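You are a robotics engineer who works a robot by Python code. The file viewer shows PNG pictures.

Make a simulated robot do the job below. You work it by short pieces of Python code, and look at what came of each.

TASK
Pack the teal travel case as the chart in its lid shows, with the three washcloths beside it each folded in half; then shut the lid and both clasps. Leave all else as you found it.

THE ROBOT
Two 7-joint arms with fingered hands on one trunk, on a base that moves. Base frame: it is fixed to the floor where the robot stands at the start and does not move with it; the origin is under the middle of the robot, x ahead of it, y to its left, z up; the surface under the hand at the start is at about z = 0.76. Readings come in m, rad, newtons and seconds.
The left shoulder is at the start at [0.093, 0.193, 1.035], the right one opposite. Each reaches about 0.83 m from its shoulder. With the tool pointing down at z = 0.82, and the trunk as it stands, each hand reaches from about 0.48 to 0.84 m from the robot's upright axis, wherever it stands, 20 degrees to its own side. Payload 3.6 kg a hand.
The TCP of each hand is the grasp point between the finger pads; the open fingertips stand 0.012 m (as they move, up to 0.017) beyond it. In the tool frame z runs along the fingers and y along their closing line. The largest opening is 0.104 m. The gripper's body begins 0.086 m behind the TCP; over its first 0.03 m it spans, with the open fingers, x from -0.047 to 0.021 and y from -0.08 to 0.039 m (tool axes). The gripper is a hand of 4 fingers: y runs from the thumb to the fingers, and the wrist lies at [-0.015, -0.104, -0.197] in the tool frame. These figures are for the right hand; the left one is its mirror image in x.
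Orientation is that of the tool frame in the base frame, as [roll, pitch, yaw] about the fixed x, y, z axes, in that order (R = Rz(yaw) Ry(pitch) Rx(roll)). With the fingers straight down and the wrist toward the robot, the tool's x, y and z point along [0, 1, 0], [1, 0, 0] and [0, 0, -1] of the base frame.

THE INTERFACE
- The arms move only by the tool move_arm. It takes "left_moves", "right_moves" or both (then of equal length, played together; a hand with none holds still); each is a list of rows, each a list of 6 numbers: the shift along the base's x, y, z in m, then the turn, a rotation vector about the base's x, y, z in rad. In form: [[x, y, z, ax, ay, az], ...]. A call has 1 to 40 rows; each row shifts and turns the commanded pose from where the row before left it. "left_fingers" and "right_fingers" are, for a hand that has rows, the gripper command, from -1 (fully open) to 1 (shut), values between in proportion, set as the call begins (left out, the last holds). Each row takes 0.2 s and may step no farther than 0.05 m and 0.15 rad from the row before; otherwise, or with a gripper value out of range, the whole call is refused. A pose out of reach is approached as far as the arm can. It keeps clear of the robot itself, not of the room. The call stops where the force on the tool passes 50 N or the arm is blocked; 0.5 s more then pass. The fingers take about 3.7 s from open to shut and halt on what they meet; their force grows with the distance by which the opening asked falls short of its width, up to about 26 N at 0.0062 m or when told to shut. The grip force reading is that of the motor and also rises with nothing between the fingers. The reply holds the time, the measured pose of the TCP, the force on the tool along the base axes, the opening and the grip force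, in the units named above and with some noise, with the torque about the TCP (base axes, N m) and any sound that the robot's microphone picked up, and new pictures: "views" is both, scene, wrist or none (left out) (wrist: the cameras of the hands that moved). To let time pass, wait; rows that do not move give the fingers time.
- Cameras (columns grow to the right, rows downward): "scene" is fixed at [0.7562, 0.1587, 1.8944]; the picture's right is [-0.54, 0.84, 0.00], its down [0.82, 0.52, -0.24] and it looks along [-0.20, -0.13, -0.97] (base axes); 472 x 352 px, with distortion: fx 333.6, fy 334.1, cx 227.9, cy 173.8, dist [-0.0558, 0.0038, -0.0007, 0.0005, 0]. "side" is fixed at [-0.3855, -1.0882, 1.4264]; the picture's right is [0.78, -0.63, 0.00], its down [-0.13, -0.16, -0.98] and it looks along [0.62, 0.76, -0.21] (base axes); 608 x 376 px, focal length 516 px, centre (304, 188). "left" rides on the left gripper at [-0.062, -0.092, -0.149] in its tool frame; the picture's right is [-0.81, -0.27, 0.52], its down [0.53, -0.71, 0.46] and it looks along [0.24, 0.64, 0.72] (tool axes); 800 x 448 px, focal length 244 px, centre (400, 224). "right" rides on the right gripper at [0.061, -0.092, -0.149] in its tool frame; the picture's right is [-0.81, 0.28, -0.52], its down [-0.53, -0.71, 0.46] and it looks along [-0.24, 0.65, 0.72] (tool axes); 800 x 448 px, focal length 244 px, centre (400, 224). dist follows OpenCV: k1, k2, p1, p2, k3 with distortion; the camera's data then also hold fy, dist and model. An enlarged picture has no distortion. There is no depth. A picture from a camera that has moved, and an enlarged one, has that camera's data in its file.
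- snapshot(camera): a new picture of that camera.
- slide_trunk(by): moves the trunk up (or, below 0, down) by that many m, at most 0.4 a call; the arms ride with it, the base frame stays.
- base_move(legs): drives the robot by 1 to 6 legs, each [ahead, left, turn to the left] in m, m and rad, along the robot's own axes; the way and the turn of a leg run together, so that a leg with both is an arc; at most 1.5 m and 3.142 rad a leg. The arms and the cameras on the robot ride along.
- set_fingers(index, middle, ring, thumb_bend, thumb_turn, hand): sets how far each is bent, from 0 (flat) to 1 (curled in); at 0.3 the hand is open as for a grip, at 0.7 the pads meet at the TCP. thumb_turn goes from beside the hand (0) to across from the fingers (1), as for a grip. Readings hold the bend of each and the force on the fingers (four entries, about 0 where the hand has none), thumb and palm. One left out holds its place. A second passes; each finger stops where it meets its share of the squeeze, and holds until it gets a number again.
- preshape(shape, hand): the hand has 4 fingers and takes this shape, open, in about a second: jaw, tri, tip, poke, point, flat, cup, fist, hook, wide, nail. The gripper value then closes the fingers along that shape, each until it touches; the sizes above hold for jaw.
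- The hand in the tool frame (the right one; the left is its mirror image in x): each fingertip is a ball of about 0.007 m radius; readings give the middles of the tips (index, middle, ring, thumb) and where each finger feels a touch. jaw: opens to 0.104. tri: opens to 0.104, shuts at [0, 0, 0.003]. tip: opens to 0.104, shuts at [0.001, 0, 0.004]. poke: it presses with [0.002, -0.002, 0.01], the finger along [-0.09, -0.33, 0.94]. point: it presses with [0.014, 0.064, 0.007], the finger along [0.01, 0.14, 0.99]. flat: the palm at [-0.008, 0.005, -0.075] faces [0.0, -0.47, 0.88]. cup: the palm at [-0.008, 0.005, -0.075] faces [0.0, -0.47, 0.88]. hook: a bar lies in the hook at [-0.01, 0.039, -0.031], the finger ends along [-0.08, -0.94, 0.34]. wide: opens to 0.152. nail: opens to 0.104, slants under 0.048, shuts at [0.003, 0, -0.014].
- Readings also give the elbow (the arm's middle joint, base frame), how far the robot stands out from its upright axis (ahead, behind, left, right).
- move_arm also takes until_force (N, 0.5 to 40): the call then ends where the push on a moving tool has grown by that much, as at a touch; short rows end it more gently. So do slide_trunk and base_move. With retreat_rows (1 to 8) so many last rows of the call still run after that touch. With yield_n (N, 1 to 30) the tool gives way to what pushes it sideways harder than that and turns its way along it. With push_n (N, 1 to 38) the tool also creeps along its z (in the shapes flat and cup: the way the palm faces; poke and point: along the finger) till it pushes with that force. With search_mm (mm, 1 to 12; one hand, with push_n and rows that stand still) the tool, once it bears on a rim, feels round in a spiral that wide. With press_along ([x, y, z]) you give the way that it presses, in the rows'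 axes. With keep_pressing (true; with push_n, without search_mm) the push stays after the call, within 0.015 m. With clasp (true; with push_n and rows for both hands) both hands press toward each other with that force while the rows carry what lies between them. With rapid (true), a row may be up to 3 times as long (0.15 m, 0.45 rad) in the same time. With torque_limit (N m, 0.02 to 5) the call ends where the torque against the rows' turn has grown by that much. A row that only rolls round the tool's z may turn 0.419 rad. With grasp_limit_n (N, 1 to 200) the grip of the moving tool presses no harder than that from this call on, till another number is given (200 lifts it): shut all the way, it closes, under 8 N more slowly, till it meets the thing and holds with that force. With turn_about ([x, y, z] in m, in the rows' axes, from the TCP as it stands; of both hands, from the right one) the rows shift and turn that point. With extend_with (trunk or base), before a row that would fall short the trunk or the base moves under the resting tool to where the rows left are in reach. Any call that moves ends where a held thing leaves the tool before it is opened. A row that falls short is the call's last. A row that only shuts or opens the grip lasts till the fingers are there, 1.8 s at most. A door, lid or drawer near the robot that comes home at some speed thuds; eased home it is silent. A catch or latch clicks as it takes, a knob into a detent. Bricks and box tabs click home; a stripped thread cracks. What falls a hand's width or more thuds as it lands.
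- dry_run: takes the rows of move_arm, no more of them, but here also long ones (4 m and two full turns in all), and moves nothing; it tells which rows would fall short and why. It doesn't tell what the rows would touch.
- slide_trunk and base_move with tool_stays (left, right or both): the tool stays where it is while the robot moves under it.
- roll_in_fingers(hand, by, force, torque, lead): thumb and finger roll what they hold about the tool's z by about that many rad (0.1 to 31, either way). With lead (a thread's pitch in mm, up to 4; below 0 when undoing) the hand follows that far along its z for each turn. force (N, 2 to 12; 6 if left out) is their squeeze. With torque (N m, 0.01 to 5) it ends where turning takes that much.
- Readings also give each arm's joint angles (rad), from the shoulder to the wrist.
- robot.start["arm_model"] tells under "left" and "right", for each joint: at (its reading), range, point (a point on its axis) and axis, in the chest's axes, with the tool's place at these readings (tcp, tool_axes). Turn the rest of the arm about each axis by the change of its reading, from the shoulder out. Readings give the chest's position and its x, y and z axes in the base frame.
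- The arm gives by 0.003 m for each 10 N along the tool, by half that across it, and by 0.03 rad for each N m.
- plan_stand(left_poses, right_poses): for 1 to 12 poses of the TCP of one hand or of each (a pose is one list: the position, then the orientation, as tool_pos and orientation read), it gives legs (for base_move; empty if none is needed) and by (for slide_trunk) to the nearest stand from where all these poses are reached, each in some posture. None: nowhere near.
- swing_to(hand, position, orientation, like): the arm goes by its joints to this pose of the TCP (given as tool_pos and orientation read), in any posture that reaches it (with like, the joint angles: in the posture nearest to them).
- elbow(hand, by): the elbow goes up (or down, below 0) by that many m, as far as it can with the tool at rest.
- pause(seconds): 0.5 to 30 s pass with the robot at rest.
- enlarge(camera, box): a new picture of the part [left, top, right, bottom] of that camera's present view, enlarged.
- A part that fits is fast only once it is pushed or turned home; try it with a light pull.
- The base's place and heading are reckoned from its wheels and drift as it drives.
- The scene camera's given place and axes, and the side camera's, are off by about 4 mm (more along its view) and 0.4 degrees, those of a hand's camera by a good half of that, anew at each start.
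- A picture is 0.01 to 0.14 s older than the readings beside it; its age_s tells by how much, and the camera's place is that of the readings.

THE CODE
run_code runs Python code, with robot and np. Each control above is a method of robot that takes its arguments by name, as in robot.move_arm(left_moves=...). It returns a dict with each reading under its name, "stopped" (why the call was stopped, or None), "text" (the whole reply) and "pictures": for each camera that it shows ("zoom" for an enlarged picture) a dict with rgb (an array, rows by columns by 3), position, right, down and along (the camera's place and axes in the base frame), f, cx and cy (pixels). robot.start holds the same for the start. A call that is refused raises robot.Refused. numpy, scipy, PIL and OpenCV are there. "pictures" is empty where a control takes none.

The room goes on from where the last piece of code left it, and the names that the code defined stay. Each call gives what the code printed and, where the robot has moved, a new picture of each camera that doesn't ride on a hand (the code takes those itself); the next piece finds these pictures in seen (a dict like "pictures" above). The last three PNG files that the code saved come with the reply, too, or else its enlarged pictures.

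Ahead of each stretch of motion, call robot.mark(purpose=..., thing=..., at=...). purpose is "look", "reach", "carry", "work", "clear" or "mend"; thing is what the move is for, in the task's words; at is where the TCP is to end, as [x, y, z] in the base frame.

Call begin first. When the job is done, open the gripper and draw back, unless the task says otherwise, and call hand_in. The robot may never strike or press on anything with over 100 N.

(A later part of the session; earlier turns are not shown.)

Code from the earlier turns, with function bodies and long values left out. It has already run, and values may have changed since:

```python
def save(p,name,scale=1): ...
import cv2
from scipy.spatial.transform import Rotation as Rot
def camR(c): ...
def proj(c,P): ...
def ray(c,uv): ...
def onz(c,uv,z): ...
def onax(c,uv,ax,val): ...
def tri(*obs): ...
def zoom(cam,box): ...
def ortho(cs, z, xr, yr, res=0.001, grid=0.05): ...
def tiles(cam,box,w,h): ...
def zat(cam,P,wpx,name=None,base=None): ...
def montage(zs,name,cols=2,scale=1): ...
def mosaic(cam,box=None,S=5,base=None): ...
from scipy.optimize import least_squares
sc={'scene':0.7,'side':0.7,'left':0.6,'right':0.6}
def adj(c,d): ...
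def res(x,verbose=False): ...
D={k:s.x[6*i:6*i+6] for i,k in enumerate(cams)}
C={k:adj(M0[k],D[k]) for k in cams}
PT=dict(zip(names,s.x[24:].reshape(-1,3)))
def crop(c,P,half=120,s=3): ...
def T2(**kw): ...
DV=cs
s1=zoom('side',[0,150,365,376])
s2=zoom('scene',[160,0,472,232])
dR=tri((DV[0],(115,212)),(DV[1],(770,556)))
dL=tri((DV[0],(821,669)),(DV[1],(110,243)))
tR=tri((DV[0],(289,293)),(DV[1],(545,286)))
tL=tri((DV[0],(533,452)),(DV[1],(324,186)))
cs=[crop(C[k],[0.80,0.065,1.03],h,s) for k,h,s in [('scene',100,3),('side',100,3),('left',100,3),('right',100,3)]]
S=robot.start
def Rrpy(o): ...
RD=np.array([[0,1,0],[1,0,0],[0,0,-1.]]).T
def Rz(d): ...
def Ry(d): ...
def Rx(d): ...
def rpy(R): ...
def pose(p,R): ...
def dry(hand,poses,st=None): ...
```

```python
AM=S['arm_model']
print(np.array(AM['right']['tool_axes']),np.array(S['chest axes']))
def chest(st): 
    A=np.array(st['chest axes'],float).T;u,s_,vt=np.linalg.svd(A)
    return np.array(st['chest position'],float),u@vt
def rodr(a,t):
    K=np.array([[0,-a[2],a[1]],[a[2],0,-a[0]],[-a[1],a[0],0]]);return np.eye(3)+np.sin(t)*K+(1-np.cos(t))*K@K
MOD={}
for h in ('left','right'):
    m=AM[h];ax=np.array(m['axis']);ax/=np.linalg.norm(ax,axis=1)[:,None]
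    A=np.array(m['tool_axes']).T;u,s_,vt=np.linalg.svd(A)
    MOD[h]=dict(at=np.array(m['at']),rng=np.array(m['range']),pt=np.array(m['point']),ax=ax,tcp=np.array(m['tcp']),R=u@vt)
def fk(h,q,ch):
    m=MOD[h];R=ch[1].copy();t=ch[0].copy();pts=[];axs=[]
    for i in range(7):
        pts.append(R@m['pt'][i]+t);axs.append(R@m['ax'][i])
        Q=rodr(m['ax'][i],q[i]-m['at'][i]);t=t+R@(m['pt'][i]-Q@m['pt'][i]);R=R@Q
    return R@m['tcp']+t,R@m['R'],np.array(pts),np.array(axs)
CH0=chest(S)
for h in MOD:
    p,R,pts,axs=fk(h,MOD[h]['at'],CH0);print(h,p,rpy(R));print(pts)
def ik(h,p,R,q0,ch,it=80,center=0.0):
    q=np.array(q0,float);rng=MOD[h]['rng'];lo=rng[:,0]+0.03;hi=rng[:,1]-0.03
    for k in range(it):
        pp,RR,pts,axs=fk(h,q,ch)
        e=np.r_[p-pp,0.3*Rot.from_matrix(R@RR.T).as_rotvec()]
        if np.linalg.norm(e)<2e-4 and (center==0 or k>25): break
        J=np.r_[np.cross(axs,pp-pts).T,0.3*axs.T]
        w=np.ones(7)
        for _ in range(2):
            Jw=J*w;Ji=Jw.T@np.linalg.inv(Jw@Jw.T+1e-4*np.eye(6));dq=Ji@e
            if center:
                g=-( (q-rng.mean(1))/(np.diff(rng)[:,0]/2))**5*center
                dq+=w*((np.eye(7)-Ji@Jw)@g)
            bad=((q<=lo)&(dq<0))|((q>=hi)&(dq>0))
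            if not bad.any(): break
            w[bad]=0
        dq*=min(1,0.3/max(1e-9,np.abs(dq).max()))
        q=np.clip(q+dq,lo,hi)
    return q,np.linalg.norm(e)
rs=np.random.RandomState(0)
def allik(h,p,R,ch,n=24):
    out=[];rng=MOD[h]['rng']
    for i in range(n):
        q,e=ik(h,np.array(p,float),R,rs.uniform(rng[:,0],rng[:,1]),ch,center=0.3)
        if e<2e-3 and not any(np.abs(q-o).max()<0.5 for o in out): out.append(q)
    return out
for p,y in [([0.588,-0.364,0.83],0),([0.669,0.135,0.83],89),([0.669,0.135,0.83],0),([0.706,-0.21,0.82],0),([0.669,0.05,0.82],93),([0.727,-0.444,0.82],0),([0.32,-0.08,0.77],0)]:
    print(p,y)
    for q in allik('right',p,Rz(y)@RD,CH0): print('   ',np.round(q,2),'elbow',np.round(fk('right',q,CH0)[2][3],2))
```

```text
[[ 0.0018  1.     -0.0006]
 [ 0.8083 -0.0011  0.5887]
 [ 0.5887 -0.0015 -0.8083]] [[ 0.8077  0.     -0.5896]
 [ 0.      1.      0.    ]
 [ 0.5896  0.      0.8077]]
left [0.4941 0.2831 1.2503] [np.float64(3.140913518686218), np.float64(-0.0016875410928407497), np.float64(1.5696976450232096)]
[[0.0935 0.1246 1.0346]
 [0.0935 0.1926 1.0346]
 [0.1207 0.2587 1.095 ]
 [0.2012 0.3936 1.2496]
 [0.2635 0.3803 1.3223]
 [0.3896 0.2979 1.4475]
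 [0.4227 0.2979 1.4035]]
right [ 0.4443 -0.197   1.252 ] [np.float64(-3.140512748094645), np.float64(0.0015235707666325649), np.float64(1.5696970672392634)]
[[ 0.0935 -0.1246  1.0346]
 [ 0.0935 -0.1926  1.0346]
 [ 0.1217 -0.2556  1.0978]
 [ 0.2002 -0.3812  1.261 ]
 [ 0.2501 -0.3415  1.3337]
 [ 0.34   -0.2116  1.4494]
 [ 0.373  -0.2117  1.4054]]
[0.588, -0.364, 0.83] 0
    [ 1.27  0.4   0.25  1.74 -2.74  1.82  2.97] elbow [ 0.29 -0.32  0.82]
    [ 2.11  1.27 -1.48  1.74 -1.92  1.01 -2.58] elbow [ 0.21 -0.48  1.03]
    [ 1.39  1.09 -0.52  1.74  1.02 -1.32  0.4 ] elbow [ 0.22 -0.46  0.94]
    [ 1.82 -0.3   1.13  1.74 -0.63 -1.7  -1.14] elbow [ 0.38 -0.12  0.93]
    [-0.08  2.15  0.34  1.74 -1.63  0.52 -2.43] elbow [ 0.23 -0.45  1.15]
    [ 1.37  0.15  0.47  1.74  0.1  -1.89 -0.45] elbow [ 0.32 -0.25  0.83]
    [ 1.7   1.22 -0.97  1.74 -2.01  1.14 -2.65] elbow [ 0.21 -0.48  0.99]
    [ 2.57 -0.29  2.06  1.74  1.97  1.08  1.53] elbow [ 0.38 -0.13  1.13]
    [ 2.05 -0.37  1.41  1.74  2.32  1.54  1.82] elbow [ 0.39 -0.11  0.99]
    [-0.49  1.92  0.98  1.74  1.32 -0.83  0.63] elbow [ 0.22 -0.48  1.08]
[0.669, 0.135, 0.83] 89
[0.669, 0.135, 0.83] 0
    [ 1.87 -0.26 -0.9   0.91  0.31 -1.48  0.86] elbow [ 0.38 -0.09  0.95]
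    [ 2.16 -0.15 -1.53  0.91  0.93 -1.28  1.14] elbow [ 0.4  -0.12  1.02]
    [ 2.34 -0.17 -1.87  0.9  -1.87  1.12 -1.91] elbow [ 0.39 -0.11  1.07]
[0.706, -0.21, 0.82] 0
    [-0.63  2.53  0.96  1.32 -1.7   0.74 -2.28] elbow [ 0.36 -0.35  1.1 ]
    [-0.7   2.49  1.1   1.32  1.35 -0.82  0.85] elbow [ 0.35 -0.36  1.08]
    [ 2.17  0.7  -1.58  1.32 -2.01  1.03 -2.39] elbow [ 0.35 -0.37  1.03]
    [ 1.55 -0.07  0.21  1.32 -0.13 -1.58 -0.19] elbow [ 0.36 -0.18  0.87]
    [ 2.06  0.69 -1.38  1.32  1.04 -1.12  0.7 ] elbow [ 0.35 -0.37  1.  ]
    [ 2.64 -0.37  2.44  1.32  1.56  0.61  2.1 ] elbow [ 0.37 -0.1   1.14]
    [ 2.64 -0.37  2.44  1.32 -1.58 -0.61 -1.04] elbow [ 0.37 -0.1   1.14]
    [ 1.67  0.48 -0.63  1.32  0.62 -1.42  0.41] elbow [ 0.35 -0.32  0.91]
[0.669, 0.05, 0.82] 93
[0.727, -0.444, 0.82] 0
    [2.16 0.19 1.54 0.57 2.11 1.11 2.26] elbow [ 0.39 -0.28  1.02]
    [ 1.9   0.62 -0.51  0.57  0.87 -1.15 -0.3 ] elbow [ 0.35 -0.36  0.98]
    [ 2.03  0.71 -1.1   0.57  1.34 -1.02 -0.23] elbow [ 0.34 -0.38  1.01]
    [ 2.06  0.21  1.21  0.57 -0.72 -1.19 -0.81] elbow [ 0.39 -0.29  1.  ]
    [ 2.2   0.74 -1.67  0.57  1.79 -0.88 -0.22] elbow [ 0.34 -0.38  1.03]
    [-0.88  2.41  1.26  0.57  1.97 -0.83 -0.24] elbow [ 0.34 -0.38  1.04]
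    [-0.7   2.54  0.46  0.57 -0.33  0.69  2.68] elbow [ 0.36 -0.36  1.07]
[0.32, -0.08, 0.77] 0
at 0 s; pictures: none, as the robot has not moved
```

```python
e1=zoom('scene',[290,110,472,300]);e2=zoom('left',[280,330,490,448]);e3=zoom('side',[0,40,330,376]);e4=zoom('scene',[130,0,330,150])
E=[adj(e1,D['scene']),adj(e2,D['left']),adj(e3,D['side']),adj(e4,D['scene'])]
montage([e1,e4],'a.png',scale=2);save(e2,'b.png',1.5);save(e3,'c.png',2)
```

```text
at 0 s; pictures: a.png, b.png, c.png
```

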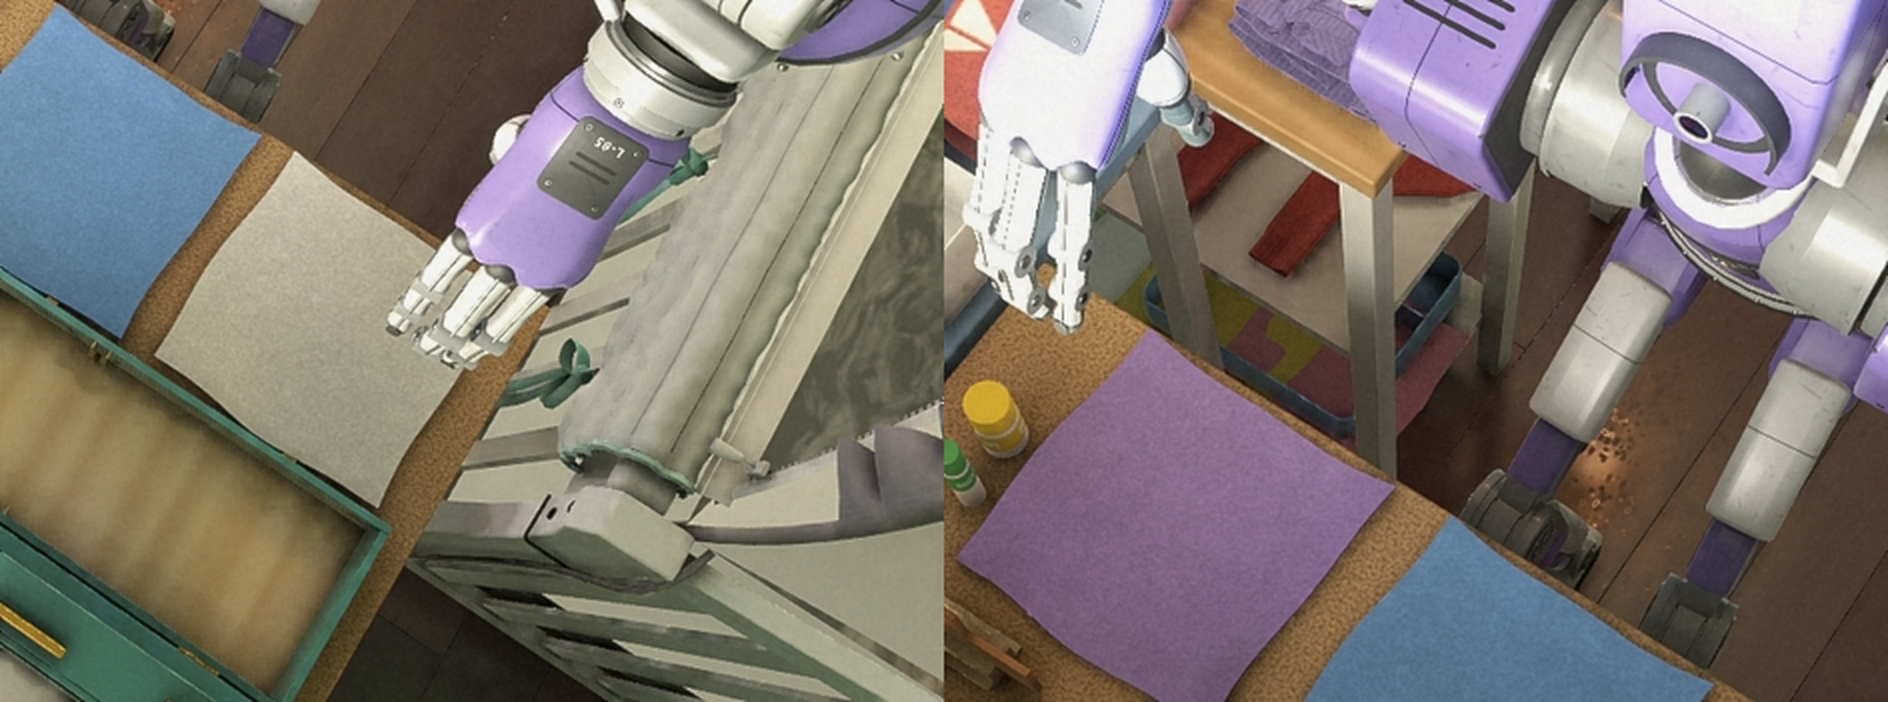

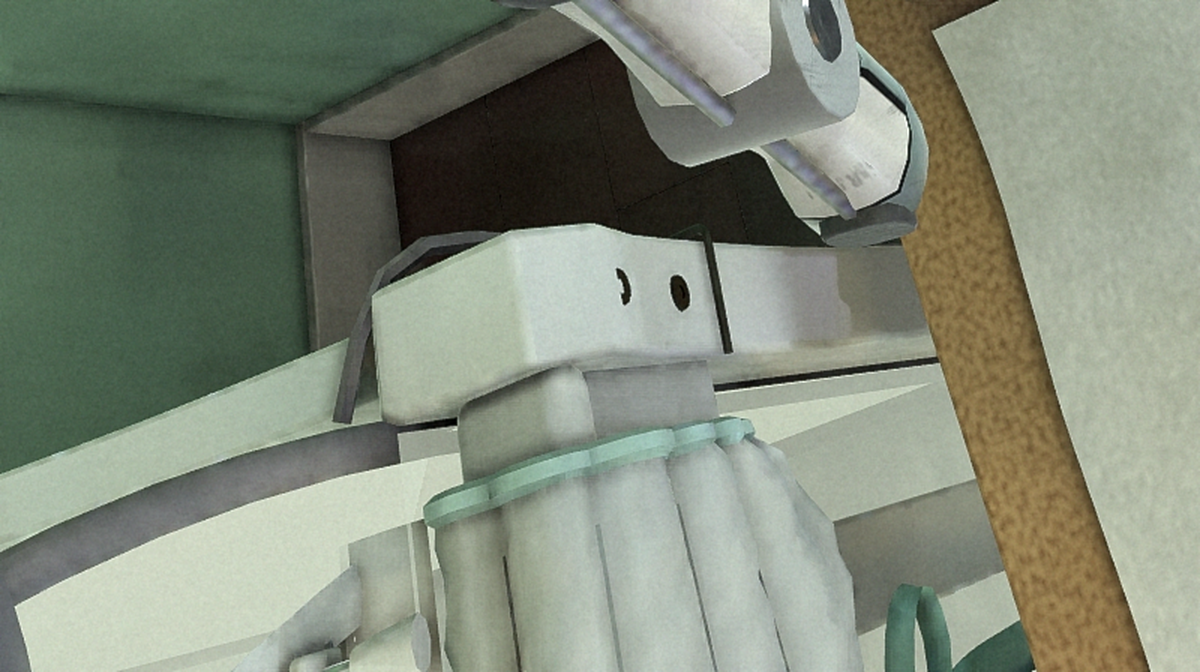

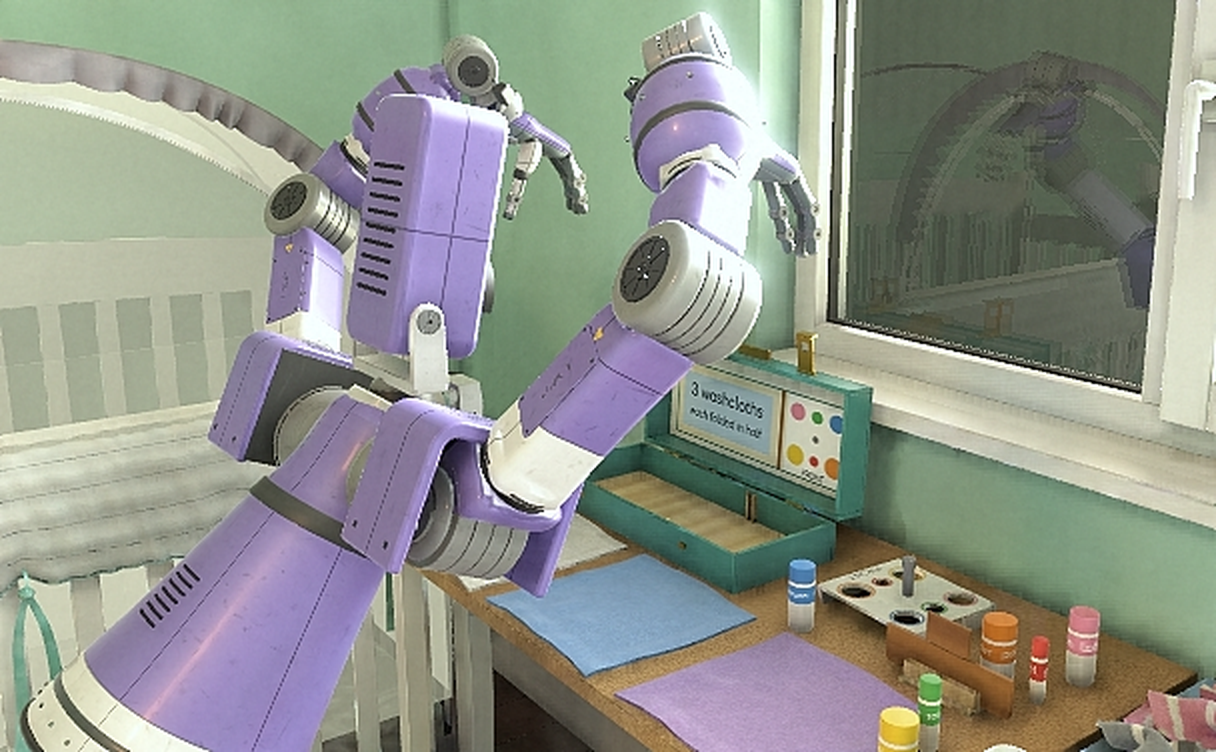

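```python
print('crib bolt',tri((E[0],(551/2,513/2)),(E[1],(680/1.5,293/1.5))))
print('crib post top',tri((E[0],(598/2,497/2)),(E[1],(525/1.5,362/1.5))))
print('crib rail far end',onz(E[0],(780/2,75/2),0.93))
# side table: near leg is vertical; its top and a lower point
for z in (0.7,0.75,0.8,0.85):
    a=onz(E[3],((1378-944)/2,178/2),z); print(z,a)
print('rear leg foot',onz(E[3],((1497-944)/2,372/2),0))
def bch(b,ch=None):
    ch=ch or CH0;R=Rz(b[2]);return R@ch[0]+np.array([b[0],b[1],0]),R@ch[1]
def ike(h,p,R,q0,ch,ez=0.03,it=60):
    # IK with the elbow drawn to a height over the shoulder
    q=np.array(q0,float);rng=MOD[h]['rng'];p=np.array(p,float)
    def f(q):
        pp,RR,pts,_=fk(h,q,ch)
        return np.r_[(p-pp)*100,30*Rot.from_matrix(R@RR.T).as_rotvec(),(pts[3][2]-pts[1][2]-ez)*0.5,0.01*(q-q0)]
    s=least_squares(f,np.clip(q,rng[:,0]+0.04,rng[:,1]-0.04),bounds=(rng[:,0]+0.03,rng[:,1]-0.03),max_nfev=it)
    return s.x,np.linalg.norm(s.fun[:6])/100
tasks=[('div pick',[0.588,-0.364,0.83],0),('div place',[0.669,0.135,0.83],89),('tray pick',[0.706,-0.21,0.82],-45),('tray place',[0.669,0.05,0.83],48),('pink',[0.727,-0.444,0.83],0),('pink pl',[0.715,0.097,0.84],0),('yel',[0.428,-0.428,0.8],0),('yel pl',[0.625,0.1,0.81],0),('blue',[0.573,-0.152,0.83],0)]
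for b in [(0,0,0),(0.08,0,0),(0.1,0.05,0)]:
  for fam,q0 in [('2a',[2.11,0.8,-1.48,1.5,-1.92,1.01,-2.58]),('2b',[2.11,0.8,-1.48,1.5,1.2,-1.01,0.56])]:
    print(b,fam)
    for n,p,y in tasks:
        q,e=ike('right',p,Rz(y)@RD,np.array(q0),bch(b),0.0);print('  %-10s'%n,np.round(q,2),'err %.3f'%e,np.round(fk('right',q,bch(b))[2][3],2))
```

```text
crib bolt (array([0.5014, 0.5446, 0.8377]), array([0.0008, 0.0008]))
crib post top (array([0.4885, 0.5427, 0.9365]), array([0.0096, 0.0096]))
crib rail far end [0.0826 0.5154 0.93  ]
0.7 [ 0.0231 -0.3291  0.7   ]
0.75 [ 0.0537 -0.3088  0.75  ]
0.8 [ 0.0844 -0.2886  0.8   ]
0.85 [ 0.1151 -0.2683  0.85  ]
rear leg foot [-0.2348 -0.3103  0.    ]
(0, 0, 0) 2a
  div pick   [ 2.2   1.27 -1.59  1.74 -1.91  0.98 -2.57] err 0.000 [ 0.21 -0.48  1.03]
  div place  [ 2.55  0.08 -2.22  1.48 -1.57  0.25 -2.97] err 0.144 [ 0.39 -0.2   1.12]
  tray pick  [ 2.21  0.48 -1.64  1.19 -2.19  1.47 -1.6 ] err 0.000 [ 0.38 -0.31  1.03]
  tray place [ 2.28  0.27 -1.73  1.21 -1.57  0.81 -2.97] err 0.013 [ 0.4  -0.25  1.05]
  pink       [ 2.29  0.89 -1.81  0.96 -1.57  0.79 -2.97] err 0.032 [ 0.31 -0.42  1.05]
  pink pl    [ 2.2  -0.16 -1.55  0.68 -2.09  1.17 -2.2 ] err 0.000 [ 0.4  -0.11  1.03]
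  yel        [ 2.14  1.83 -1.65  2.13 -1.88  0.84 -2.72] err 0.000 [ 0.04 -0.5   1.04]
  yel pl     [ 2.21  0.05 -1.67  1.32 -2.17  1.31 -1.76] err 0.000 [ 0.41 -0.18  1.03]
  blue       [ 2.2   0.87 -1.6   1.99 -2.18  1.29 -1.93] err 0.000 [ 0.32 -0.41  1.03]
(0, 0, 0) 2b
  div pick   [ 2.2   1.27 -1.59  1.74  1.23 -0.98  0.57] err 0.000 [ 0.21 -0.48  1.03]
  div place  [ 2.18 -0.27 -1.51  0.19  2.09 -1.24 -1.18] err 0.021 [ 0.39 -0.08  1.03]
  tray pick  [ 2.21  0.48 -1.64  1.19  0.95 -1.47  1.54] err 0.000 [ 0.38 -0.31  1.03]
  tray place [ 2.2   0.25 -1.59  1.12  1.55 -0.9   0.05] err 0.000 [ 0.4  -0.24  1.03]
  pink       [ 2.18  0.74 -1.55  0.57  1.68 -0.93 -0.21] err 0.000 [ 0.34 -0.38  1.03]
  pink pl    [ 2.2  -0.16 -1.55  0.68  1.05 -1.17  0.94] err 0.000 [ 0.4  -0.11  1.03]
  yel        [ 2.14  1.83 -1.65  2.13  1.26 -0.84  0.42] err 0.000 [ 0.04 -0.5   1.04]
  yel pl     [ 2.21  0.05 -1.67  1.32  0.97 -1.31  1.38] err 0.000 [ 0.41 -0.18  1.03]
  blue       [ 2.2   0.87 -1.6   1.99  0.96 -1.29  1.21] err 0.000 [ 0.32 -0.41  1.03]
(0.08, 0, 0) 2a
  div pick   [ 2.14  1.51 -1.53  2.05 -1.96  1.01 -2.49] err 0.000 [ 0.22 -0.5   1.03]
  div place  [ 2.54  0.15 -2.1   1.64 -1.57  0.39 -2.97] err 0.105 [ 0.47 -0.22  1.13]
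  tray pick  [ 2.21  0.68 -1.63  1.65 -2.21  1.63 -1.39] err 0.000 [ 0.43 -0.37  1.03]
  tray place [ 2.2   0.41 -1.59  1.58 -1.82  0.94 -2.73] err 0.000 [ 0.47 -0.29  1.03]
  pink       [ 2.36  1.12 -1.84  1.26 -1.57  0.83 -2.97] err 0.003 [ 0.33 -0.46  1.05]
  pink pl    [ 2.2   0.05 -1.56  1.28 -2.19  1.38 -1.85] err 0.000 [ 0.49 -0.18  1.03]
  yel        [ 2.17  2.11 -1.7   2.32 -1.84  0.82 -2.85] err 0.000 [ 0.04 -0.48  1.04]
  yel pl     [ 2.21  0.12 -1.66  1.68 -2.22  1.49 -1.53] err 0.000 [ 0.49 -0.2   1.03]
  blue       [ 2.2   0.99 -1.6   2.31 -2.22  1.4  -1.76] err 0.000 [ 0.37 -0.44  1.03]
(0.08, 0, 0) 2b
  div pick   [ 2.14  1.51 -1.53  2.05  1.18 -1.01  0.65] err 0.000 [ 0.22 -0.5   1.03]
  div place  [ 2.19  0.06 -1.57  0.99  1.98 -1.05 -0.74] err 0.000 [ 0.49 -0.18  1.03]
  tray pick  [ 2.21  0.68 -1.63  1.65  0.93 -1.63  1.75] err 0.000 [ 0.43 -0.37  1.03]
  tray place [ 2.2   0.41 -1.59  1.58  1.33 -0.94  0.41] err 0.000 [ 0.47 -0.29  1.03]
  pink       [ 2.19  1.13 -1.59  1.24  1.49 -0.91  0.14] err 0.000 [ 0.33 -0.46  1.03]
  pink pl    [ 2.2   0.05 -1.56  1.28  0.95 -1.38  1.29] err 0.000 [ 0.49 -0.18  1.03]
  yel        [ 2.17  2.11 -1.7   2.32  1.3  -0.82  0.29] err 0.000 [ 0.04 -0.48  1.04]
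  yel pl     [ 2.21  0.12 -1.66  1.68  0.92 -1.49  1.61] err 0.000 [ 0.49 -0.2   1.03]
  blue       [ 2.2   1.   -1.6   2.31  0.92 -1.4   1.38] err 0.000 [ 0.37 -0.44  1.03]
(0.1, 0.05, 0) 2a
  div pick   [ 2.12  1.63 -1.51  2.   -1.85  0.95 -2.68] err 0.000 [ 0.2  -0.46  1.04]
  div place  [ 2.64  0.25 -2.22  1.78 -1.57  0.3  -2.97] err 0.098 [ 0.48 -0.2   1.15]
  tray pick  [ 2.21  0.84 -1.63  1.76 -2.22  1.6  -1.43] err 0.000 [ 0.42 -0.36  1.03]
  tray place [ 2.2   0.59 -1.59  1.75 -1.82  0.94 -2.73] err 0.000 [ 0.47 -0.29  1.03]
  pink       [ 2.47  1.21 -1.99  1.31 -1.57  0.78 -2.97] err 0.023 [ 0.33 -0.43  1.06]
  pink pl    [ 2.2   0.24 -1.56  1.53 -2.2   1.41 -1.8 ] err 0.000 [ 0.5  -0.19  1.03]
  yel        [ 1.32  2.22 -1.29  2.22 -1.57  0.26 -2.97] err 0.010 [ 0.09 -0.41  1.17]
  yel pl     [ 2.21  0.29 -1.67  1.89 -2.24  1.52 -1.49] err 0.000 [ 0.5  -0.2   1.03]
  blue       [ 2.2   1.2  -1.6   2.39 -2.2   1.33 -1.87] err 0.000 [ 0.33 -0.42  1.03]
(0.1, 0.05, 0) 2b
  div pick   [ 2.12  1.63 -1.51  2.    1.29 -0.95  0.46] err 0.000 [ 0.2  -0.46  1.04]
  div place  [ 2.19  0.27 -1.58  1.27  1.95 -1.02 -0.66] err 0.000 [ 0.5  -0.2   1.03]
  tray pick  [ 2.21  0.84 -1.63  1.76  0.92 -1.6   1.71] err 0.000 [ 0.42 -0.36  1.03]
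  tray place [ 2.2   0.59 -1.59  1.75  1.33 -0.94  0.41] err 0.000 [ 0.47 -0.29  1.03]
  pink       [ 2.19  1.19 -1.58  1.17  1.59 -0.91 -0.03] err 0.000 [ 0.34 -0.42  1.03]
  pink pl    [ 2.2   0.24 -1.56  1.53  0.94 -1.41  1.34] err 0.000 [ 0.5  -0.19  1.03]
  yel        [ 2.18  2.18 -1.69  2.18  1.5  -0.8   0.  ] err 0.000 [ 0.04 -0.41  1.03]
  yel pl     [ 2.21  0.29 -1.67  1.89  0.9  -1.52  1.65] err 0.000 [ 0.5  -0.2   1.03]
  blue       [ 2.2   1.2  -1.6   2.39  0.94 -1.33  1.27] err 0.000 [ 0.33 -0.42  1.03]
at 0 s; pictures: none, as the robot has not moved
```

```python
def Ryt(d): return Rot.from_euler('y',d,degrees=True).as_matrix()
q2b=np.array([2.11,0.8,-1.48,1.5,1.2,-1.01,0.56])
for tilt in (0,10,15,20,25):
    Rp=Rz(-1.05)@Rx(-tilt)@RD; Rq=Rz(89.3)@Rp
    for n,p,R in [('pick',[0.588,-0.364,0.83],Rp),('place',[0.669,0.135,0.83],Rq),('above',[0.669,0.135,0.90],Rq)]:
        q,e=ike('right',p,R,q2b,CH0,0.0);f=fk('right',q,CH0);print(tilt,n,np.round(q,2),'%.3f'%e,np.round(f[2][3],2),np.round(f[2][6],3))
Rp=Rz(-1.05)@Rx(-20)@RD
qa,e=ike('right',[0.588,-0.364,0.95],Rp,q2b,CH0,0.0)
q0=np.array(S['right_joint angles'])
for t in np.linspace(0,1,11):
    q=q0+(qa-q0)*t;p,R,pts,_=fk('right',q,CH0);print(np.round(p,2),np.round(R[:,2],2),'elbow',np.round(pts[3],2),'wrist',np.round(pts[5],2))
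```

```text
0 pick [ 2.2   1.27 -1.59  1.74  1.22 -0.99  0.6 ] 0.000 [ 0.21 -0.48  1.03] [ 0.516 -0.378  0.983]
0 place [ 2.18 -0.27 -1.51  0.19  2.08 -1.24 -1.17] 0.020 [ 0.39 -0.08  1.03] [0.66  0.055 0.983]
0 above [ 2.3  -0.27 -1.53  0.19  2.14 -1.32 -1.11] 0.023 [ 0.39 -0.08  1.07] [0.658 0.054 1.051]
10 pick [ 2.2   1.22 -1.59  1.8   1.04 -1.12  0.67] 0.000 [ 0.23 -0.48  1.03] [ 0.517 -0.351  0.984]
10 place [ 2.17 -0.15 -1.49  0.49  1.93 -1.08 -1.08] 0.000 [ 0.4  -0.12  1.03] [0.655 0.064 0.984]
10 above [ 2.23 -0.21 -1.16  0.4   1.66 -1.26 -1.05] 0.000 [ 0.39 -0.1   1.06] [0.655 0.064 1.054]
15 pick [ 2.2   1.2  -1.61  1.83  0.95 -1.18  0.7 ] 0.000 [ 0.23 -0.47  1.03] [ 0.517 -0.338  0.982]
15 place [ 2.18 -0.04 -1.58  0.74  1.9  -0.94 -0.96] 0.000 [ 0.4  -0.15  1.03] [0.642 0.064 0.982]
15 above [ 2.21 -0.07 -1.28  0.7   1.67 -1.14 -0.91] 0.000 [ 0.4  -0.14  1.05] [0.642 0.064 1.052]
20 pick [ 2.21  1.17 -1.62  1.85  0.88 -1.25  0.72] 0.000 [ 0.24 -0.47  1.03] [ 0.517 -0.324  0.979]
20 place [ 2.19  0.02 -1.61  0.9   1.8  -0.84 -0.87] 0.000 [ 0.41 -0.17  1.03] [0.629 0.065 0.979]
20 above [ 2.17 -0.01 -1.26  0.88  1.54 -1.09 -0.83] 0.000 [ 0.41 -0.16  1.03] [0.629 0.065 1.049]
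25 pick [ 2.21  1.13 -1.65  1.87  0.81 -1.31  0.73] 0.000 [ 0.25 -0.46  1.03] [ 0.518 -0.312  0.975]
25 place [ 2.2   0.07 -1.64  1.03  1.68 -0.75 -0.76] 0.000 [ 0.41 -0.19  1.03] [0.616 0.065 0.975]
25 above [ 2.18  0.05 -1.33  1.01  1.49 -1.   -0.76] 0.000 [ 0.41 -0.18  1.03] [0.616 0.065 1.045]
[ 0.44 -0.2   1.25] [-0.  0. -1.] elbow [ 0.2  -0.38  1.26] wrist [ 0.34 -0.21  1.45]
[ 0.45 -0.19  1.28] [ 0.13  0.49 -0.86] elbow [ 0.16 -0.41  1.25] wrist [ 0.32 -0.28  1.44]
[ 0.46 -0.21  1.34] [ 0.25  0.87 -0.43] elbow [ 0.12 -0.44  1.22] wrist [ 0.31 -0.35  1.42]
[ 0.46 -0.27  1.41] [0.32 0.93 0.2 ] elbow [ 0.09 -0.47  1.19] wrist [ 0.3  -0.42  1.39]
[ 0.46 -0.37  1.45] [0.32 0.58 0.75] elbow [ 0.08 -0.49  1.14] wrist [ 0.3  -0.47  1.34]
[ 0.48 -0.49  1.43] [ 0.33 -0.04  0.94] elbow [ 0.09 -0.5   1.1 ] wrist [ 0.31 -0.5   1.28]
[ 0.52 -0.58  1.35] [ 0.4  -0.6   0.69] elbow [ 0.11 -0.5   1.06] wrist [ 0.35 -0.51  1.23]
[ 0.57 -0.6   1.23] [ 0.5  -0.85  0.15] elbow [ 0.14 -0.5   1.03] wrist [ 0.39 -0.49  1.18]
[ 0.62 -0.55  1.11] [ 0.51 -0.76 -0.41] elbow [ 0.18 -0.49  1.02] wrist [ 0.43 -0.44  1.16]
[ 0.63 -0.45  1.01] [ 0.33 -0.51 -0.79] elbow [ 0.22 -0.48  1.02] wrist [ 0.46 -0.38  1.14]
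[ 0.59 -0.36  0.95] [-0.01 -0.34 -0.94] elbow [ 0.26 -0.46  1.04] wrist [ 0.48 -0.31  1.14]
at 0 s; pictures: none, as the robot has not moved
```

```python
ST=dict(S);LOG=[]
def upd(r):
    for k,v in r.items():
        if k not in('pictures',): ST[k]=v
    return r
def cur(h): return np.array(ST[h+'_tool_pos'],float),Rrpy(ST[h+'_orientation'])
def show(r,hands=('right',)):
    print('t',r.get('clock'),'stopped',r['stopped'])
    for h in hands:
        p,R=cur(h)
        print(h,p,'rot',np.round(np.degrees(Rot.from_matrix(R@RD.T).as_euler('xyz')),1),'F',ST[h+'_ft_force'],'T',ST[h+'_ft_torque'],'w',ST[h+'_gripper_width'],'g',ST[h+'_gripper_force'],'ff',ST[h+'_finger forces'],'q',ST[h+'_joint angles'])
def mark(purpose,thing,at): robot.mark(purpose=purpose,thing=thing,at=[float(x) for x in at])
def gv(w): return float(np.clip(1-w/0.052,-1,1))
RPD=Rz(-1.05)@Rx(-17)@RD
DIV=np.array([0.5884,-0.3636,0.829])
pa=DIV+[0,0.0,0.10]
qa,e=ike('right',pa,RPD,q2b,CH0,0.01);print(qa,e)
mark('reach','divider',DIV)
r=upd(robot.preshape(shape='tri',hand='right'));print(r['text'])
try:
    r=upd(robot.swing_to(hand='right',position=[float(x) for x in pa],orientation=[float(x) for x in rpy(RPD)],like=[float(x) for x in qa]));print(r['text'])
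except robot.Refused as ex: print('refused',ex)
```

```text
[ 2.2259  1.1476 -1.3225  1.7957  1.0449 -1.4562  0.5312] 3.22647919730621e-08
clock: 0.9
left_tool_pos: [0.494, 0.2831, 1.2503]
left_orientation: [-3.142, -0.002, 1.569]
left_ft_force: [-0.1, 0.0, 0.0]
left_ft_torque: [0.01, -0.01, 0.01]
left_gripper_width: 0.1036
left_gripper_force: 0.0
left_shape: jaw
left_bend: [0.3, 0.3, 0.3, 0.3, 0.97]
left_finger forces: [0.0, 0.0, 0.0, 0.1, 0.1, 0.0]
left_fingertips: [[-0.0065, 0.0584, 0.003], [0.0114, 0.0585, 0.0041], [0.0283, 0.0601, 0.0001], [0.0008, -0.0591, 0.0022]]
left_joint angles: [0.208, 2.358, 1.223, 1.264, 1.895, -1.695, 0.436]
left_elbow: [0.201, 0.394, 1.25]
right_tool_pos: [0.4442, -0.1971, 1.252]
right_orientation: [-3.14, 0.002, 1.569]
right_ft_force: [0.0, 0.0, 0.1]
right_ft_torque: [0.0, 0.01, 0.0]
right_gripper_width: 0.1024
right_gripper_force: 0.0
right_shape: tri
right_bend: [0.31, 0.3, 0.92, 0.3, 0.97]
right_finger forces: [0.0, 0.0, 0.0, 0.0, 0.0, 0.0]
right_fingertips: [[0.0087, 0.0577, 0.0029], [-0.009, 0.0596, 0.0038], [-0.0245, -0.0067, -0.0496], [0.0005, -0.0593, 0.0018]]
right_joint angles: [0.211, 2.403, 1.391, 1.478, -1.215, 1.77, -2.398]
right_elbow: [0.2, -0.381, 1.261]
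trunk travel left (down, up): [-0.262, 0.274]
robot x, y, heading: [-0.0012, 0.0005, -0.001]
stands out: [0.57, 0.29, 0.46, 0.45]
chest position: [0.0772, -0.0, 1.0464]
chest axes: [[0.8077, 0.0, -0.5896], [0.0, 1.0, 0.0], [0.5896, 0.0, 0.8077]]
clock: 6.0
left_tool_pos: [0.494, 0.2831, 1.2503]
left_orientation: [-3.142, -0.002, 1.569]
left_ft_force: [0.0, -0.2, 0.0]
left_ft_torque: [0.02, 0.0, 0.01]
left_gripper_width: 0.1036
left_gripper_force: 0.0
left_shape: jaw
left_bend: [0.3, 0.3, 0.3, 0.3, 0.97]
left_finger forces: [0.0, 0.0, 0.0, 0.0, 0.1, 0.0]
left_fingertips: [[-0.0065, 0.0584, 0.003], [0.0114, 0.0585, 0.0041], [0.0283, 0.0601, 0.0001], [0.0008, -0.0591, 0.0022]]
left_joint angles: [0.204, 2.354, 1.223, 1.271, 1.895, -1.691, 0.438]
left_elbow: [0.201, 0.394, 1.25]
right_tool_pos: [0.5885, -0.3636, 0.9288]
right_orientation: [3.138, 0.297, 1.549]
right_ft_force: [-0.1, -0.1, -0.1]
right_ft_torque: [0.01, 0.0, 0.0]
right_gripper_width: 0.102
right_gripper_force: 0.0
right_shape: tri
right_bend: [0.31, 0.3, 0.95, 0.3, 0.97]
right_finger forces: [0.0, 0.0, 0.1, 0.0, 0.0, 0.1]
right_fingertips: [[0.0087, 0.0577, 0.0029], [-0.009, 0.0596, 0.0038], [-0.0254, -0.0069, -0.0548], [-0.0002, -0.0593, 0.0023]]
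right_joint angles: [2.138, 1.136, -1.218, 1.798, 1.012, -1.485, 0.518]
right_elbow: [0.249, -0.464, 1.037]
trunk travel left (down, up): [-0.262, 0.274]
robot x, y, heading: [-0.0011, 0.0005, -0.001]
stands out: [0.66, 0.29, 0.47, 0.54]
chest position: [0.0768, 0.0, 1.0479]
chest axes: [[0.8086, 0.0, -0.5884], [0.0, 1.0, 0.0], [0.5884, 0.0, 0.8086]]
at 6 s; pictures: scene, side
```

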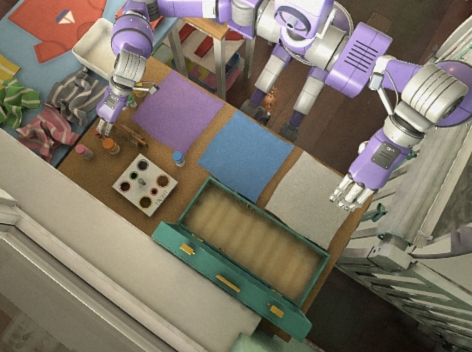

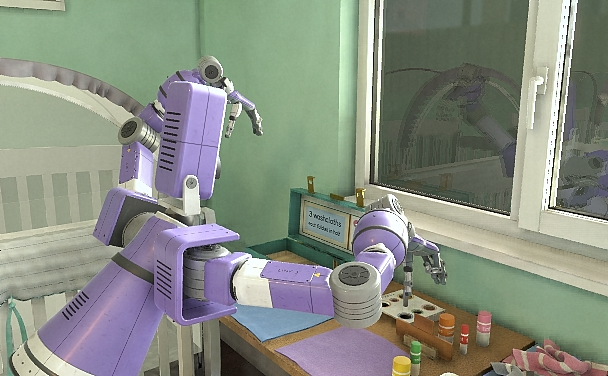

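```python
DT={}
for h in ('left','right'):
    R=Rrpy(S[h+'_orientation']);DT[h]=np.r_[R.T@D[h][:3],R.T@D[h][3:]]
def fix(c,cam):
    if cam in DT:
        R=cur(cam)[1];return adj(c,np.r_[R@DT[cam][:3],R@DT[cam][3:]])
    return adj(c,D[cam])
def snap(cam):
    r=robot.snapshot(camera=cam);return fix(r['pictures'][cam],cam)
def look(cam,P,wpx,base=None):
    c=base or snap(cam);u,v=proj(c,P)[0];H,W=c['rgb'].shape[:2];h=wpx*H/W
    l=np.clip(u-wpx/2,0,W-wpx);t=np.clip(v-h/2,0,H-h)
    return fix(zoom(cam,[l,t,l+wpx,t+h]),cam)
def over(c,pts=(),lines=(),circles=(),s=1):
    im=np.ascontiguousarray(cv2.resize(c['rgb'],None,fx=s,fy=s,interpolation=cv2.INTER_CUBIC))
    for P in pts:
        u,v=proj(c,P)[0]*s-0.5;cv2.drawMarker(im,(int(round(u)),int(round(v))),(255,0,0),cv2.MARKER_CROSS,9,1)
    L=list(lines)
    for cen,rad in circles:
        a=np.linspace(0,2*np.pi,40);L.append(np.array(cen)+rad*np.c_[np.cos(a),np.sin(a),0*a])
    for l in L:
        uv=proj(c,np.array(l))*s-0.5;cv2.polylines(im,[np.round(uv*16).astype(np.int32)],False,(0,255,255),1,cv2.LINE_AA,4)
    return im
BOT=dict(blue=([0.5729,-0.1525,0.847],0.016),orange=([0.6601,-0.3789,0.8327],0.019),pink=([0.727,-0.4438,0.8452],0.016),red=([0.6504,-0.4385,0.8342],0.0085),green=([0.4845,-0.4221,0.8389],0.011),yellow=([0.4283,-0.4285,0.8208],0.019))
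RAD=dict(rb=0.0215,rg=0.0165,rp=0.0215,ro=0.0245,rr=0.014,ry=0.0245)
c1=mosaic('right',None,2);c1=fix(c1,'right');R1=c1
save(over(c1,pts=[dR[0],dL[0],tR[0],tL[0],PT['pFL'],PT['bFR'],PT['cFR']],circles=[(b[0],b[1]) for b in BOT.values()]+[(PT[k],v) for k,v in RAD.items()]),'a.png')
```

```text
at 6 s; pictures: a.png
```

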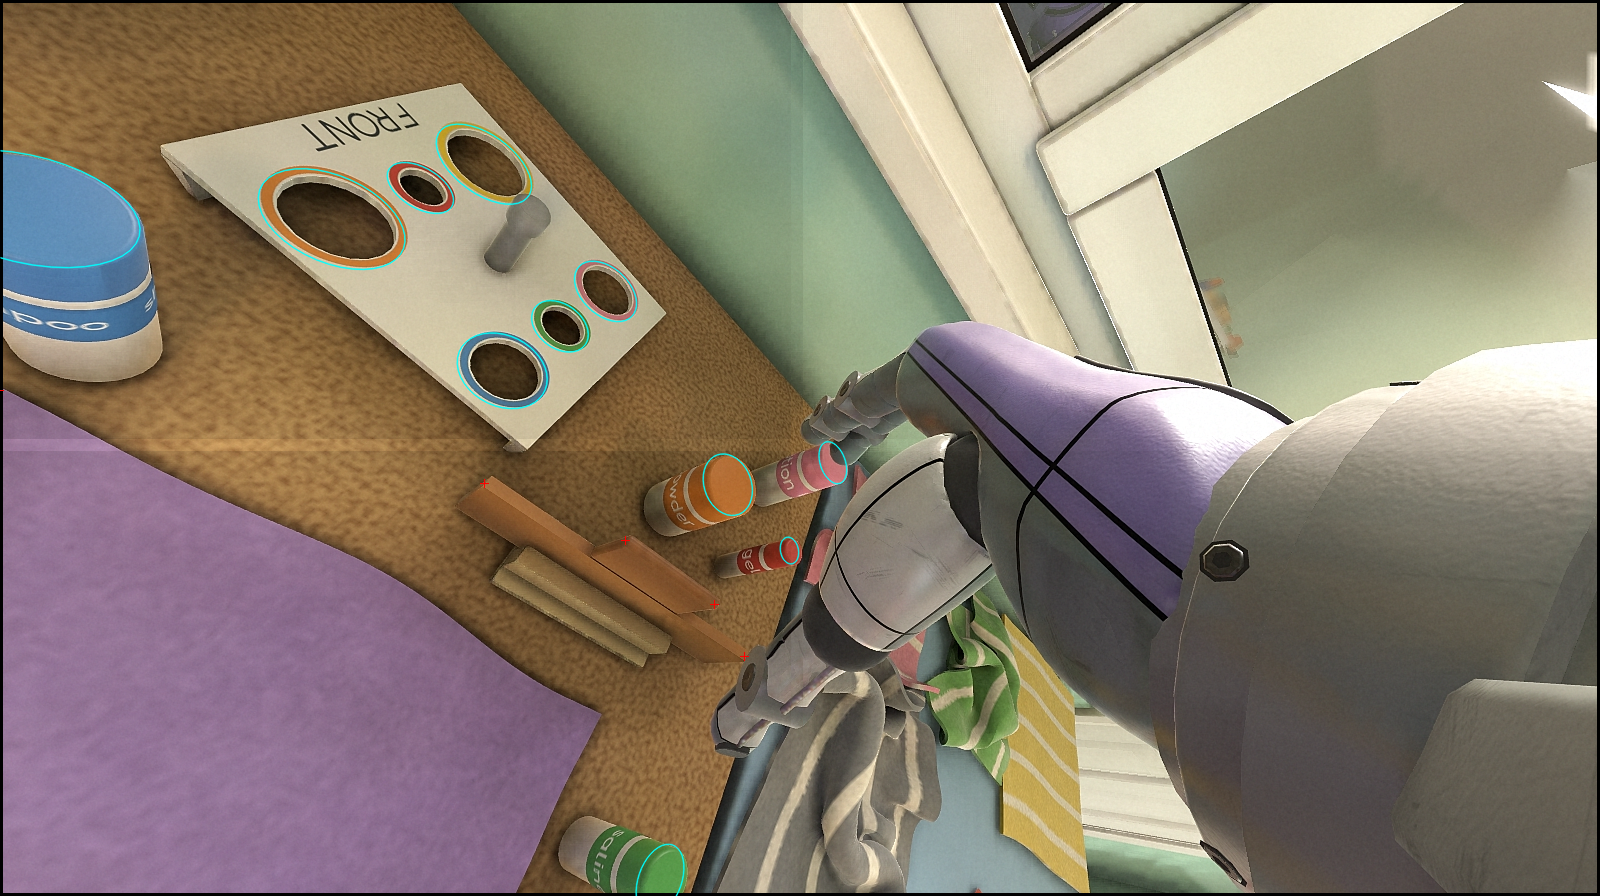

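```python
from scipy.spatial.transform import Slerp
from scipy.ndimage import gaussian_filter1d
def dense(p0,R0,wps,blend=0.015,rotw=0.3):
    P=[np.array(p0,float)]+[np.array(w[0],float) for w in wps];Rs=[R0]
    for w in wps: Rs.append(w[1] if len(w)>1 and w[1] is not None else Rs[-1])
    L=[0]
    for i in range(1,len(P)):
        L.append(L[-1]+max(1e-5,np.linalg.norm(P[i]-P[i-1]),rotw*Rot.from_matrix(Rs[i]@Rs[i-1].T).magnitude()))
    L=np.array(L);n=600;s=np.linspace(0,L[-1],n)
    X=np.c_[[np.interp(s,L,np.array(P)[:,k]) for k in range(3)]].T
    Q=Slerp(L,Rot.from_matrix(Rs))(np.clip(s,0,L[-1])).as_quat()
    for i in range(1,n):
        if Q[i]@Q[i-1]<0: Q[i]*=-1
    if blend and len(P)>2:
        sg=min(blend/(L[-1]/n),n/8);k=min(n-1,int(4*sg)+1)
        def sm(A):
            B=np.r_[2*A[0]-A[k:0:-1],A,2*A[-1]-A[-2:-k-2:-1]];return gaussian_filter1d(B,sg,axis=0)[k:k+n]
        X=sm(X);Q=sm(Q)
    return s,X,Q
def prof(n,ramp=2.5):
    t=np.arange(n)+0.5;v=np.minimum(1,np.minimum(t,n-t)/ramp+0.1);return np.r_[0,np.cumsum(v)]/v.sum()
def torows(s,X,Q,u,p0,R0):
    ss=u*s[-1];P=np.c_[[np.interp(ss,s,X[:,k]) for k in range(3)]].T;q=np.c_[[np.interp(ss,s,Q[:,k]) for k in range(4)]].T
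    R=Rot.from_quat(q);P[0]=p0
    return np.c_[np.diff(P,axis=0),(R[1:]*R[:-1].inv()).as_rotvec()]
def plan(h,wps,step=0.04,n=None,blend=0.015,ramp=2.5,start=None):
    p0,R0=start or cur(h);s,X,Q=dense(p0,R0,wps,blend)
    m=n or 1
    while True:
        rows=torows(s,X,Q,prof(m,ramp),p0,R0)
        if np.linalg.norm(rows[:,:3],axis=1).max()<=(0.049 if n else step) and np.linalg.norm(rows[:,3:],axis=1).max()<=0.145: return rows
        m+=1
def L(rows): return [[float(x) for x in r] for r in rows]
def go(h,wps,w=None,step=0.04,n=None,blend=0.015,ramp=2.5,quiet=False,still=0,**kw):
    rows=plan(h,wps,step,n,blend,ramp)
    if still: rows=np.r_[rows,np.zeros((still,6))]
    a={h+'_moves':L(rows)}
    if w is not None: a[h+'_fingers']=gv(w)
    r=upd(robot.move_arm(**a,**kw))
    if not quiet: show(r,(h,))
    note(r)
    return r
def note(r):
    keys=[k.replace('_',' ',0) for k in S]
    for l in r['text'].split('\n'):
        if l.split(':')[0] not in S: print('  >',l)
def test(h,wps,**k):
    rows=plan(h,wps,**k);t=robot.dry_run(**{h+'_moves':L(rows)})['text'];print(len(rows),'rows:',t.split('\n')[0])
def grip(h,w=0,n=1,**kw):
    r=upd(robot.move_arm(**{h+'_moves':[[0.]*6]*n,h+'_fingers':gv(w)},**kw));show(r,(h,));note(r);return r
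mark('reach','divider',DIV)
r=go('right',[(DIV,RPD)],w=0.028,n=13)
r=grip('right',0,grasp_limit_n=18)
print(ST['right_fingertips'])
```

```text
t 8.8 stopped None
right [ 0.5885 -0.3641  0.8288] rot [-17.3   0.3  -1.2] F [0.1, 0.0, 0.2] T [0.0, 0.04, -0.01] w 0.0292 g 0.1 ff [0.1, 0.1, 0.0, 0.0, 0.1, 0.0] q [1.972, 1.169, -1.325, 1.833, 0.874, -1.29, 0.641]
  > right joints allow a turn about the tool's z of: [2.793, -2.269]
t 10.9 stopped None
right [ 0.5885 -0.3638  0.8288] rot [-17.3   0.2  -1.1] F [0.2, -0.2, 0.1] T [0.01, 0.01, 0.0] w 0.0028 g 18.2 ff [8.4, 7.5, 0.0, 0.0, 15.8, 0.0] q [1.972, 1.169, -1.325, 1.833, 0.874, -1.288, 0.642]
  > left_mean force: [0.04, 0.13, 0.05]
  > right_mean force: [0.1, 0.0, 0.29]
  > right_touch: [[0.0092, 0.002, 0.0041], [-0.0093, 0.0011, 0.0039], -, [-0.0003, -0.0045, 0.0019]]
  > right joints allow a turn about the tool's z of: [2.793, -2.269]
[[0.0087, 0.0071, 0.0035], [-0.0088, 0.0074, 0.0032], [-0.0247, -0.0075, -0.0614], [0.0001, -0.0089, 0.0017]]
at 11 s; pictures: scene, side
```

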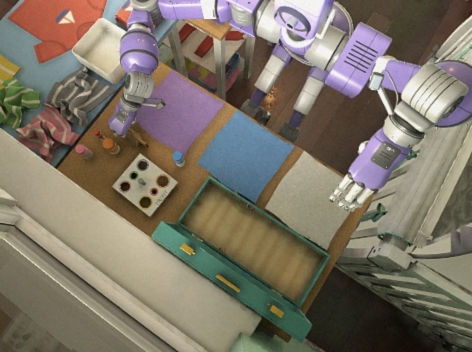

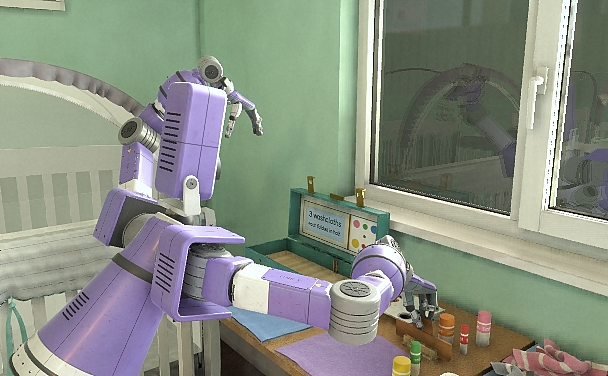

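```python
SLOT=np.array([0.6683,0.1349,0.831]);RQD=Rz(89.25)@RPD
wp=[(DIV+[0,0,0.055],RPD),(DIV+[0.005,0.03,0.11],Rz(3)@RPD),([0.635,-0.10,0.945],Rz(48)@RPD),(SLOT+[-0.004,-0.02,0.10],Rz(87)@RPD),(SLOT+[0,0,0.066],RQD)]
test('right',wp)
mark('carry','divider',SLOT)
r=go('right',wp,step=0.035,ramp=4)
cs=snap('right')
def divlines(p,R):
    # divider as it should sit in the hand
    Rr=R@RPD.T@Rz(-1.05);o=[]
    for sx in (-0.003,0.003):
        o.append([p+Rr@np.array([sx,y,z]) for y,z in [(-0.0855,-0.018),(0.0855,-0.018),(0.0855,-0.064),(-0.0855,-0.064),(-0.0855,-0.018)]])
    return o
p,R=cur('right')
a=look('right',[0.60,0.135,0.83],260,cs);b=look('right',[0.74,0.135,0.83],160,cs);c=look('side',[0.67,0.135,0.84],90);d=look('scene',[0.67,0.135,0.84],90)
montage([over(z,lines=divlines(p,R)) for z in (a,b,c,d)],'a.png')
```

```text
18 rows: every row is in reach
t 15.6 stopped None
right [0.6675 0.1354 0.8967] rot [-16.5  -0.   88.1] F [0.2, -0.1, -0.3] T [0.0, 0.03, 0.02] w 0.0028 g 17.7 ff [9.4, 7.9, 0.1, 0.0, 17.2, 0.0] q [2.182, -0.047, -1.253, 0.777, 1.595, -1.129, -0.873]
  > right_touch: [[0.0093, 0.002, 0.0028], [-0.0097, 0.002, 0.0026], -, [0.0001, -0.0038, 0.0013]]
  > right joints allow a turn about the tool's z of: [2.094, -0.175]
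at 16 s; pictures: scene, side, a.png
```

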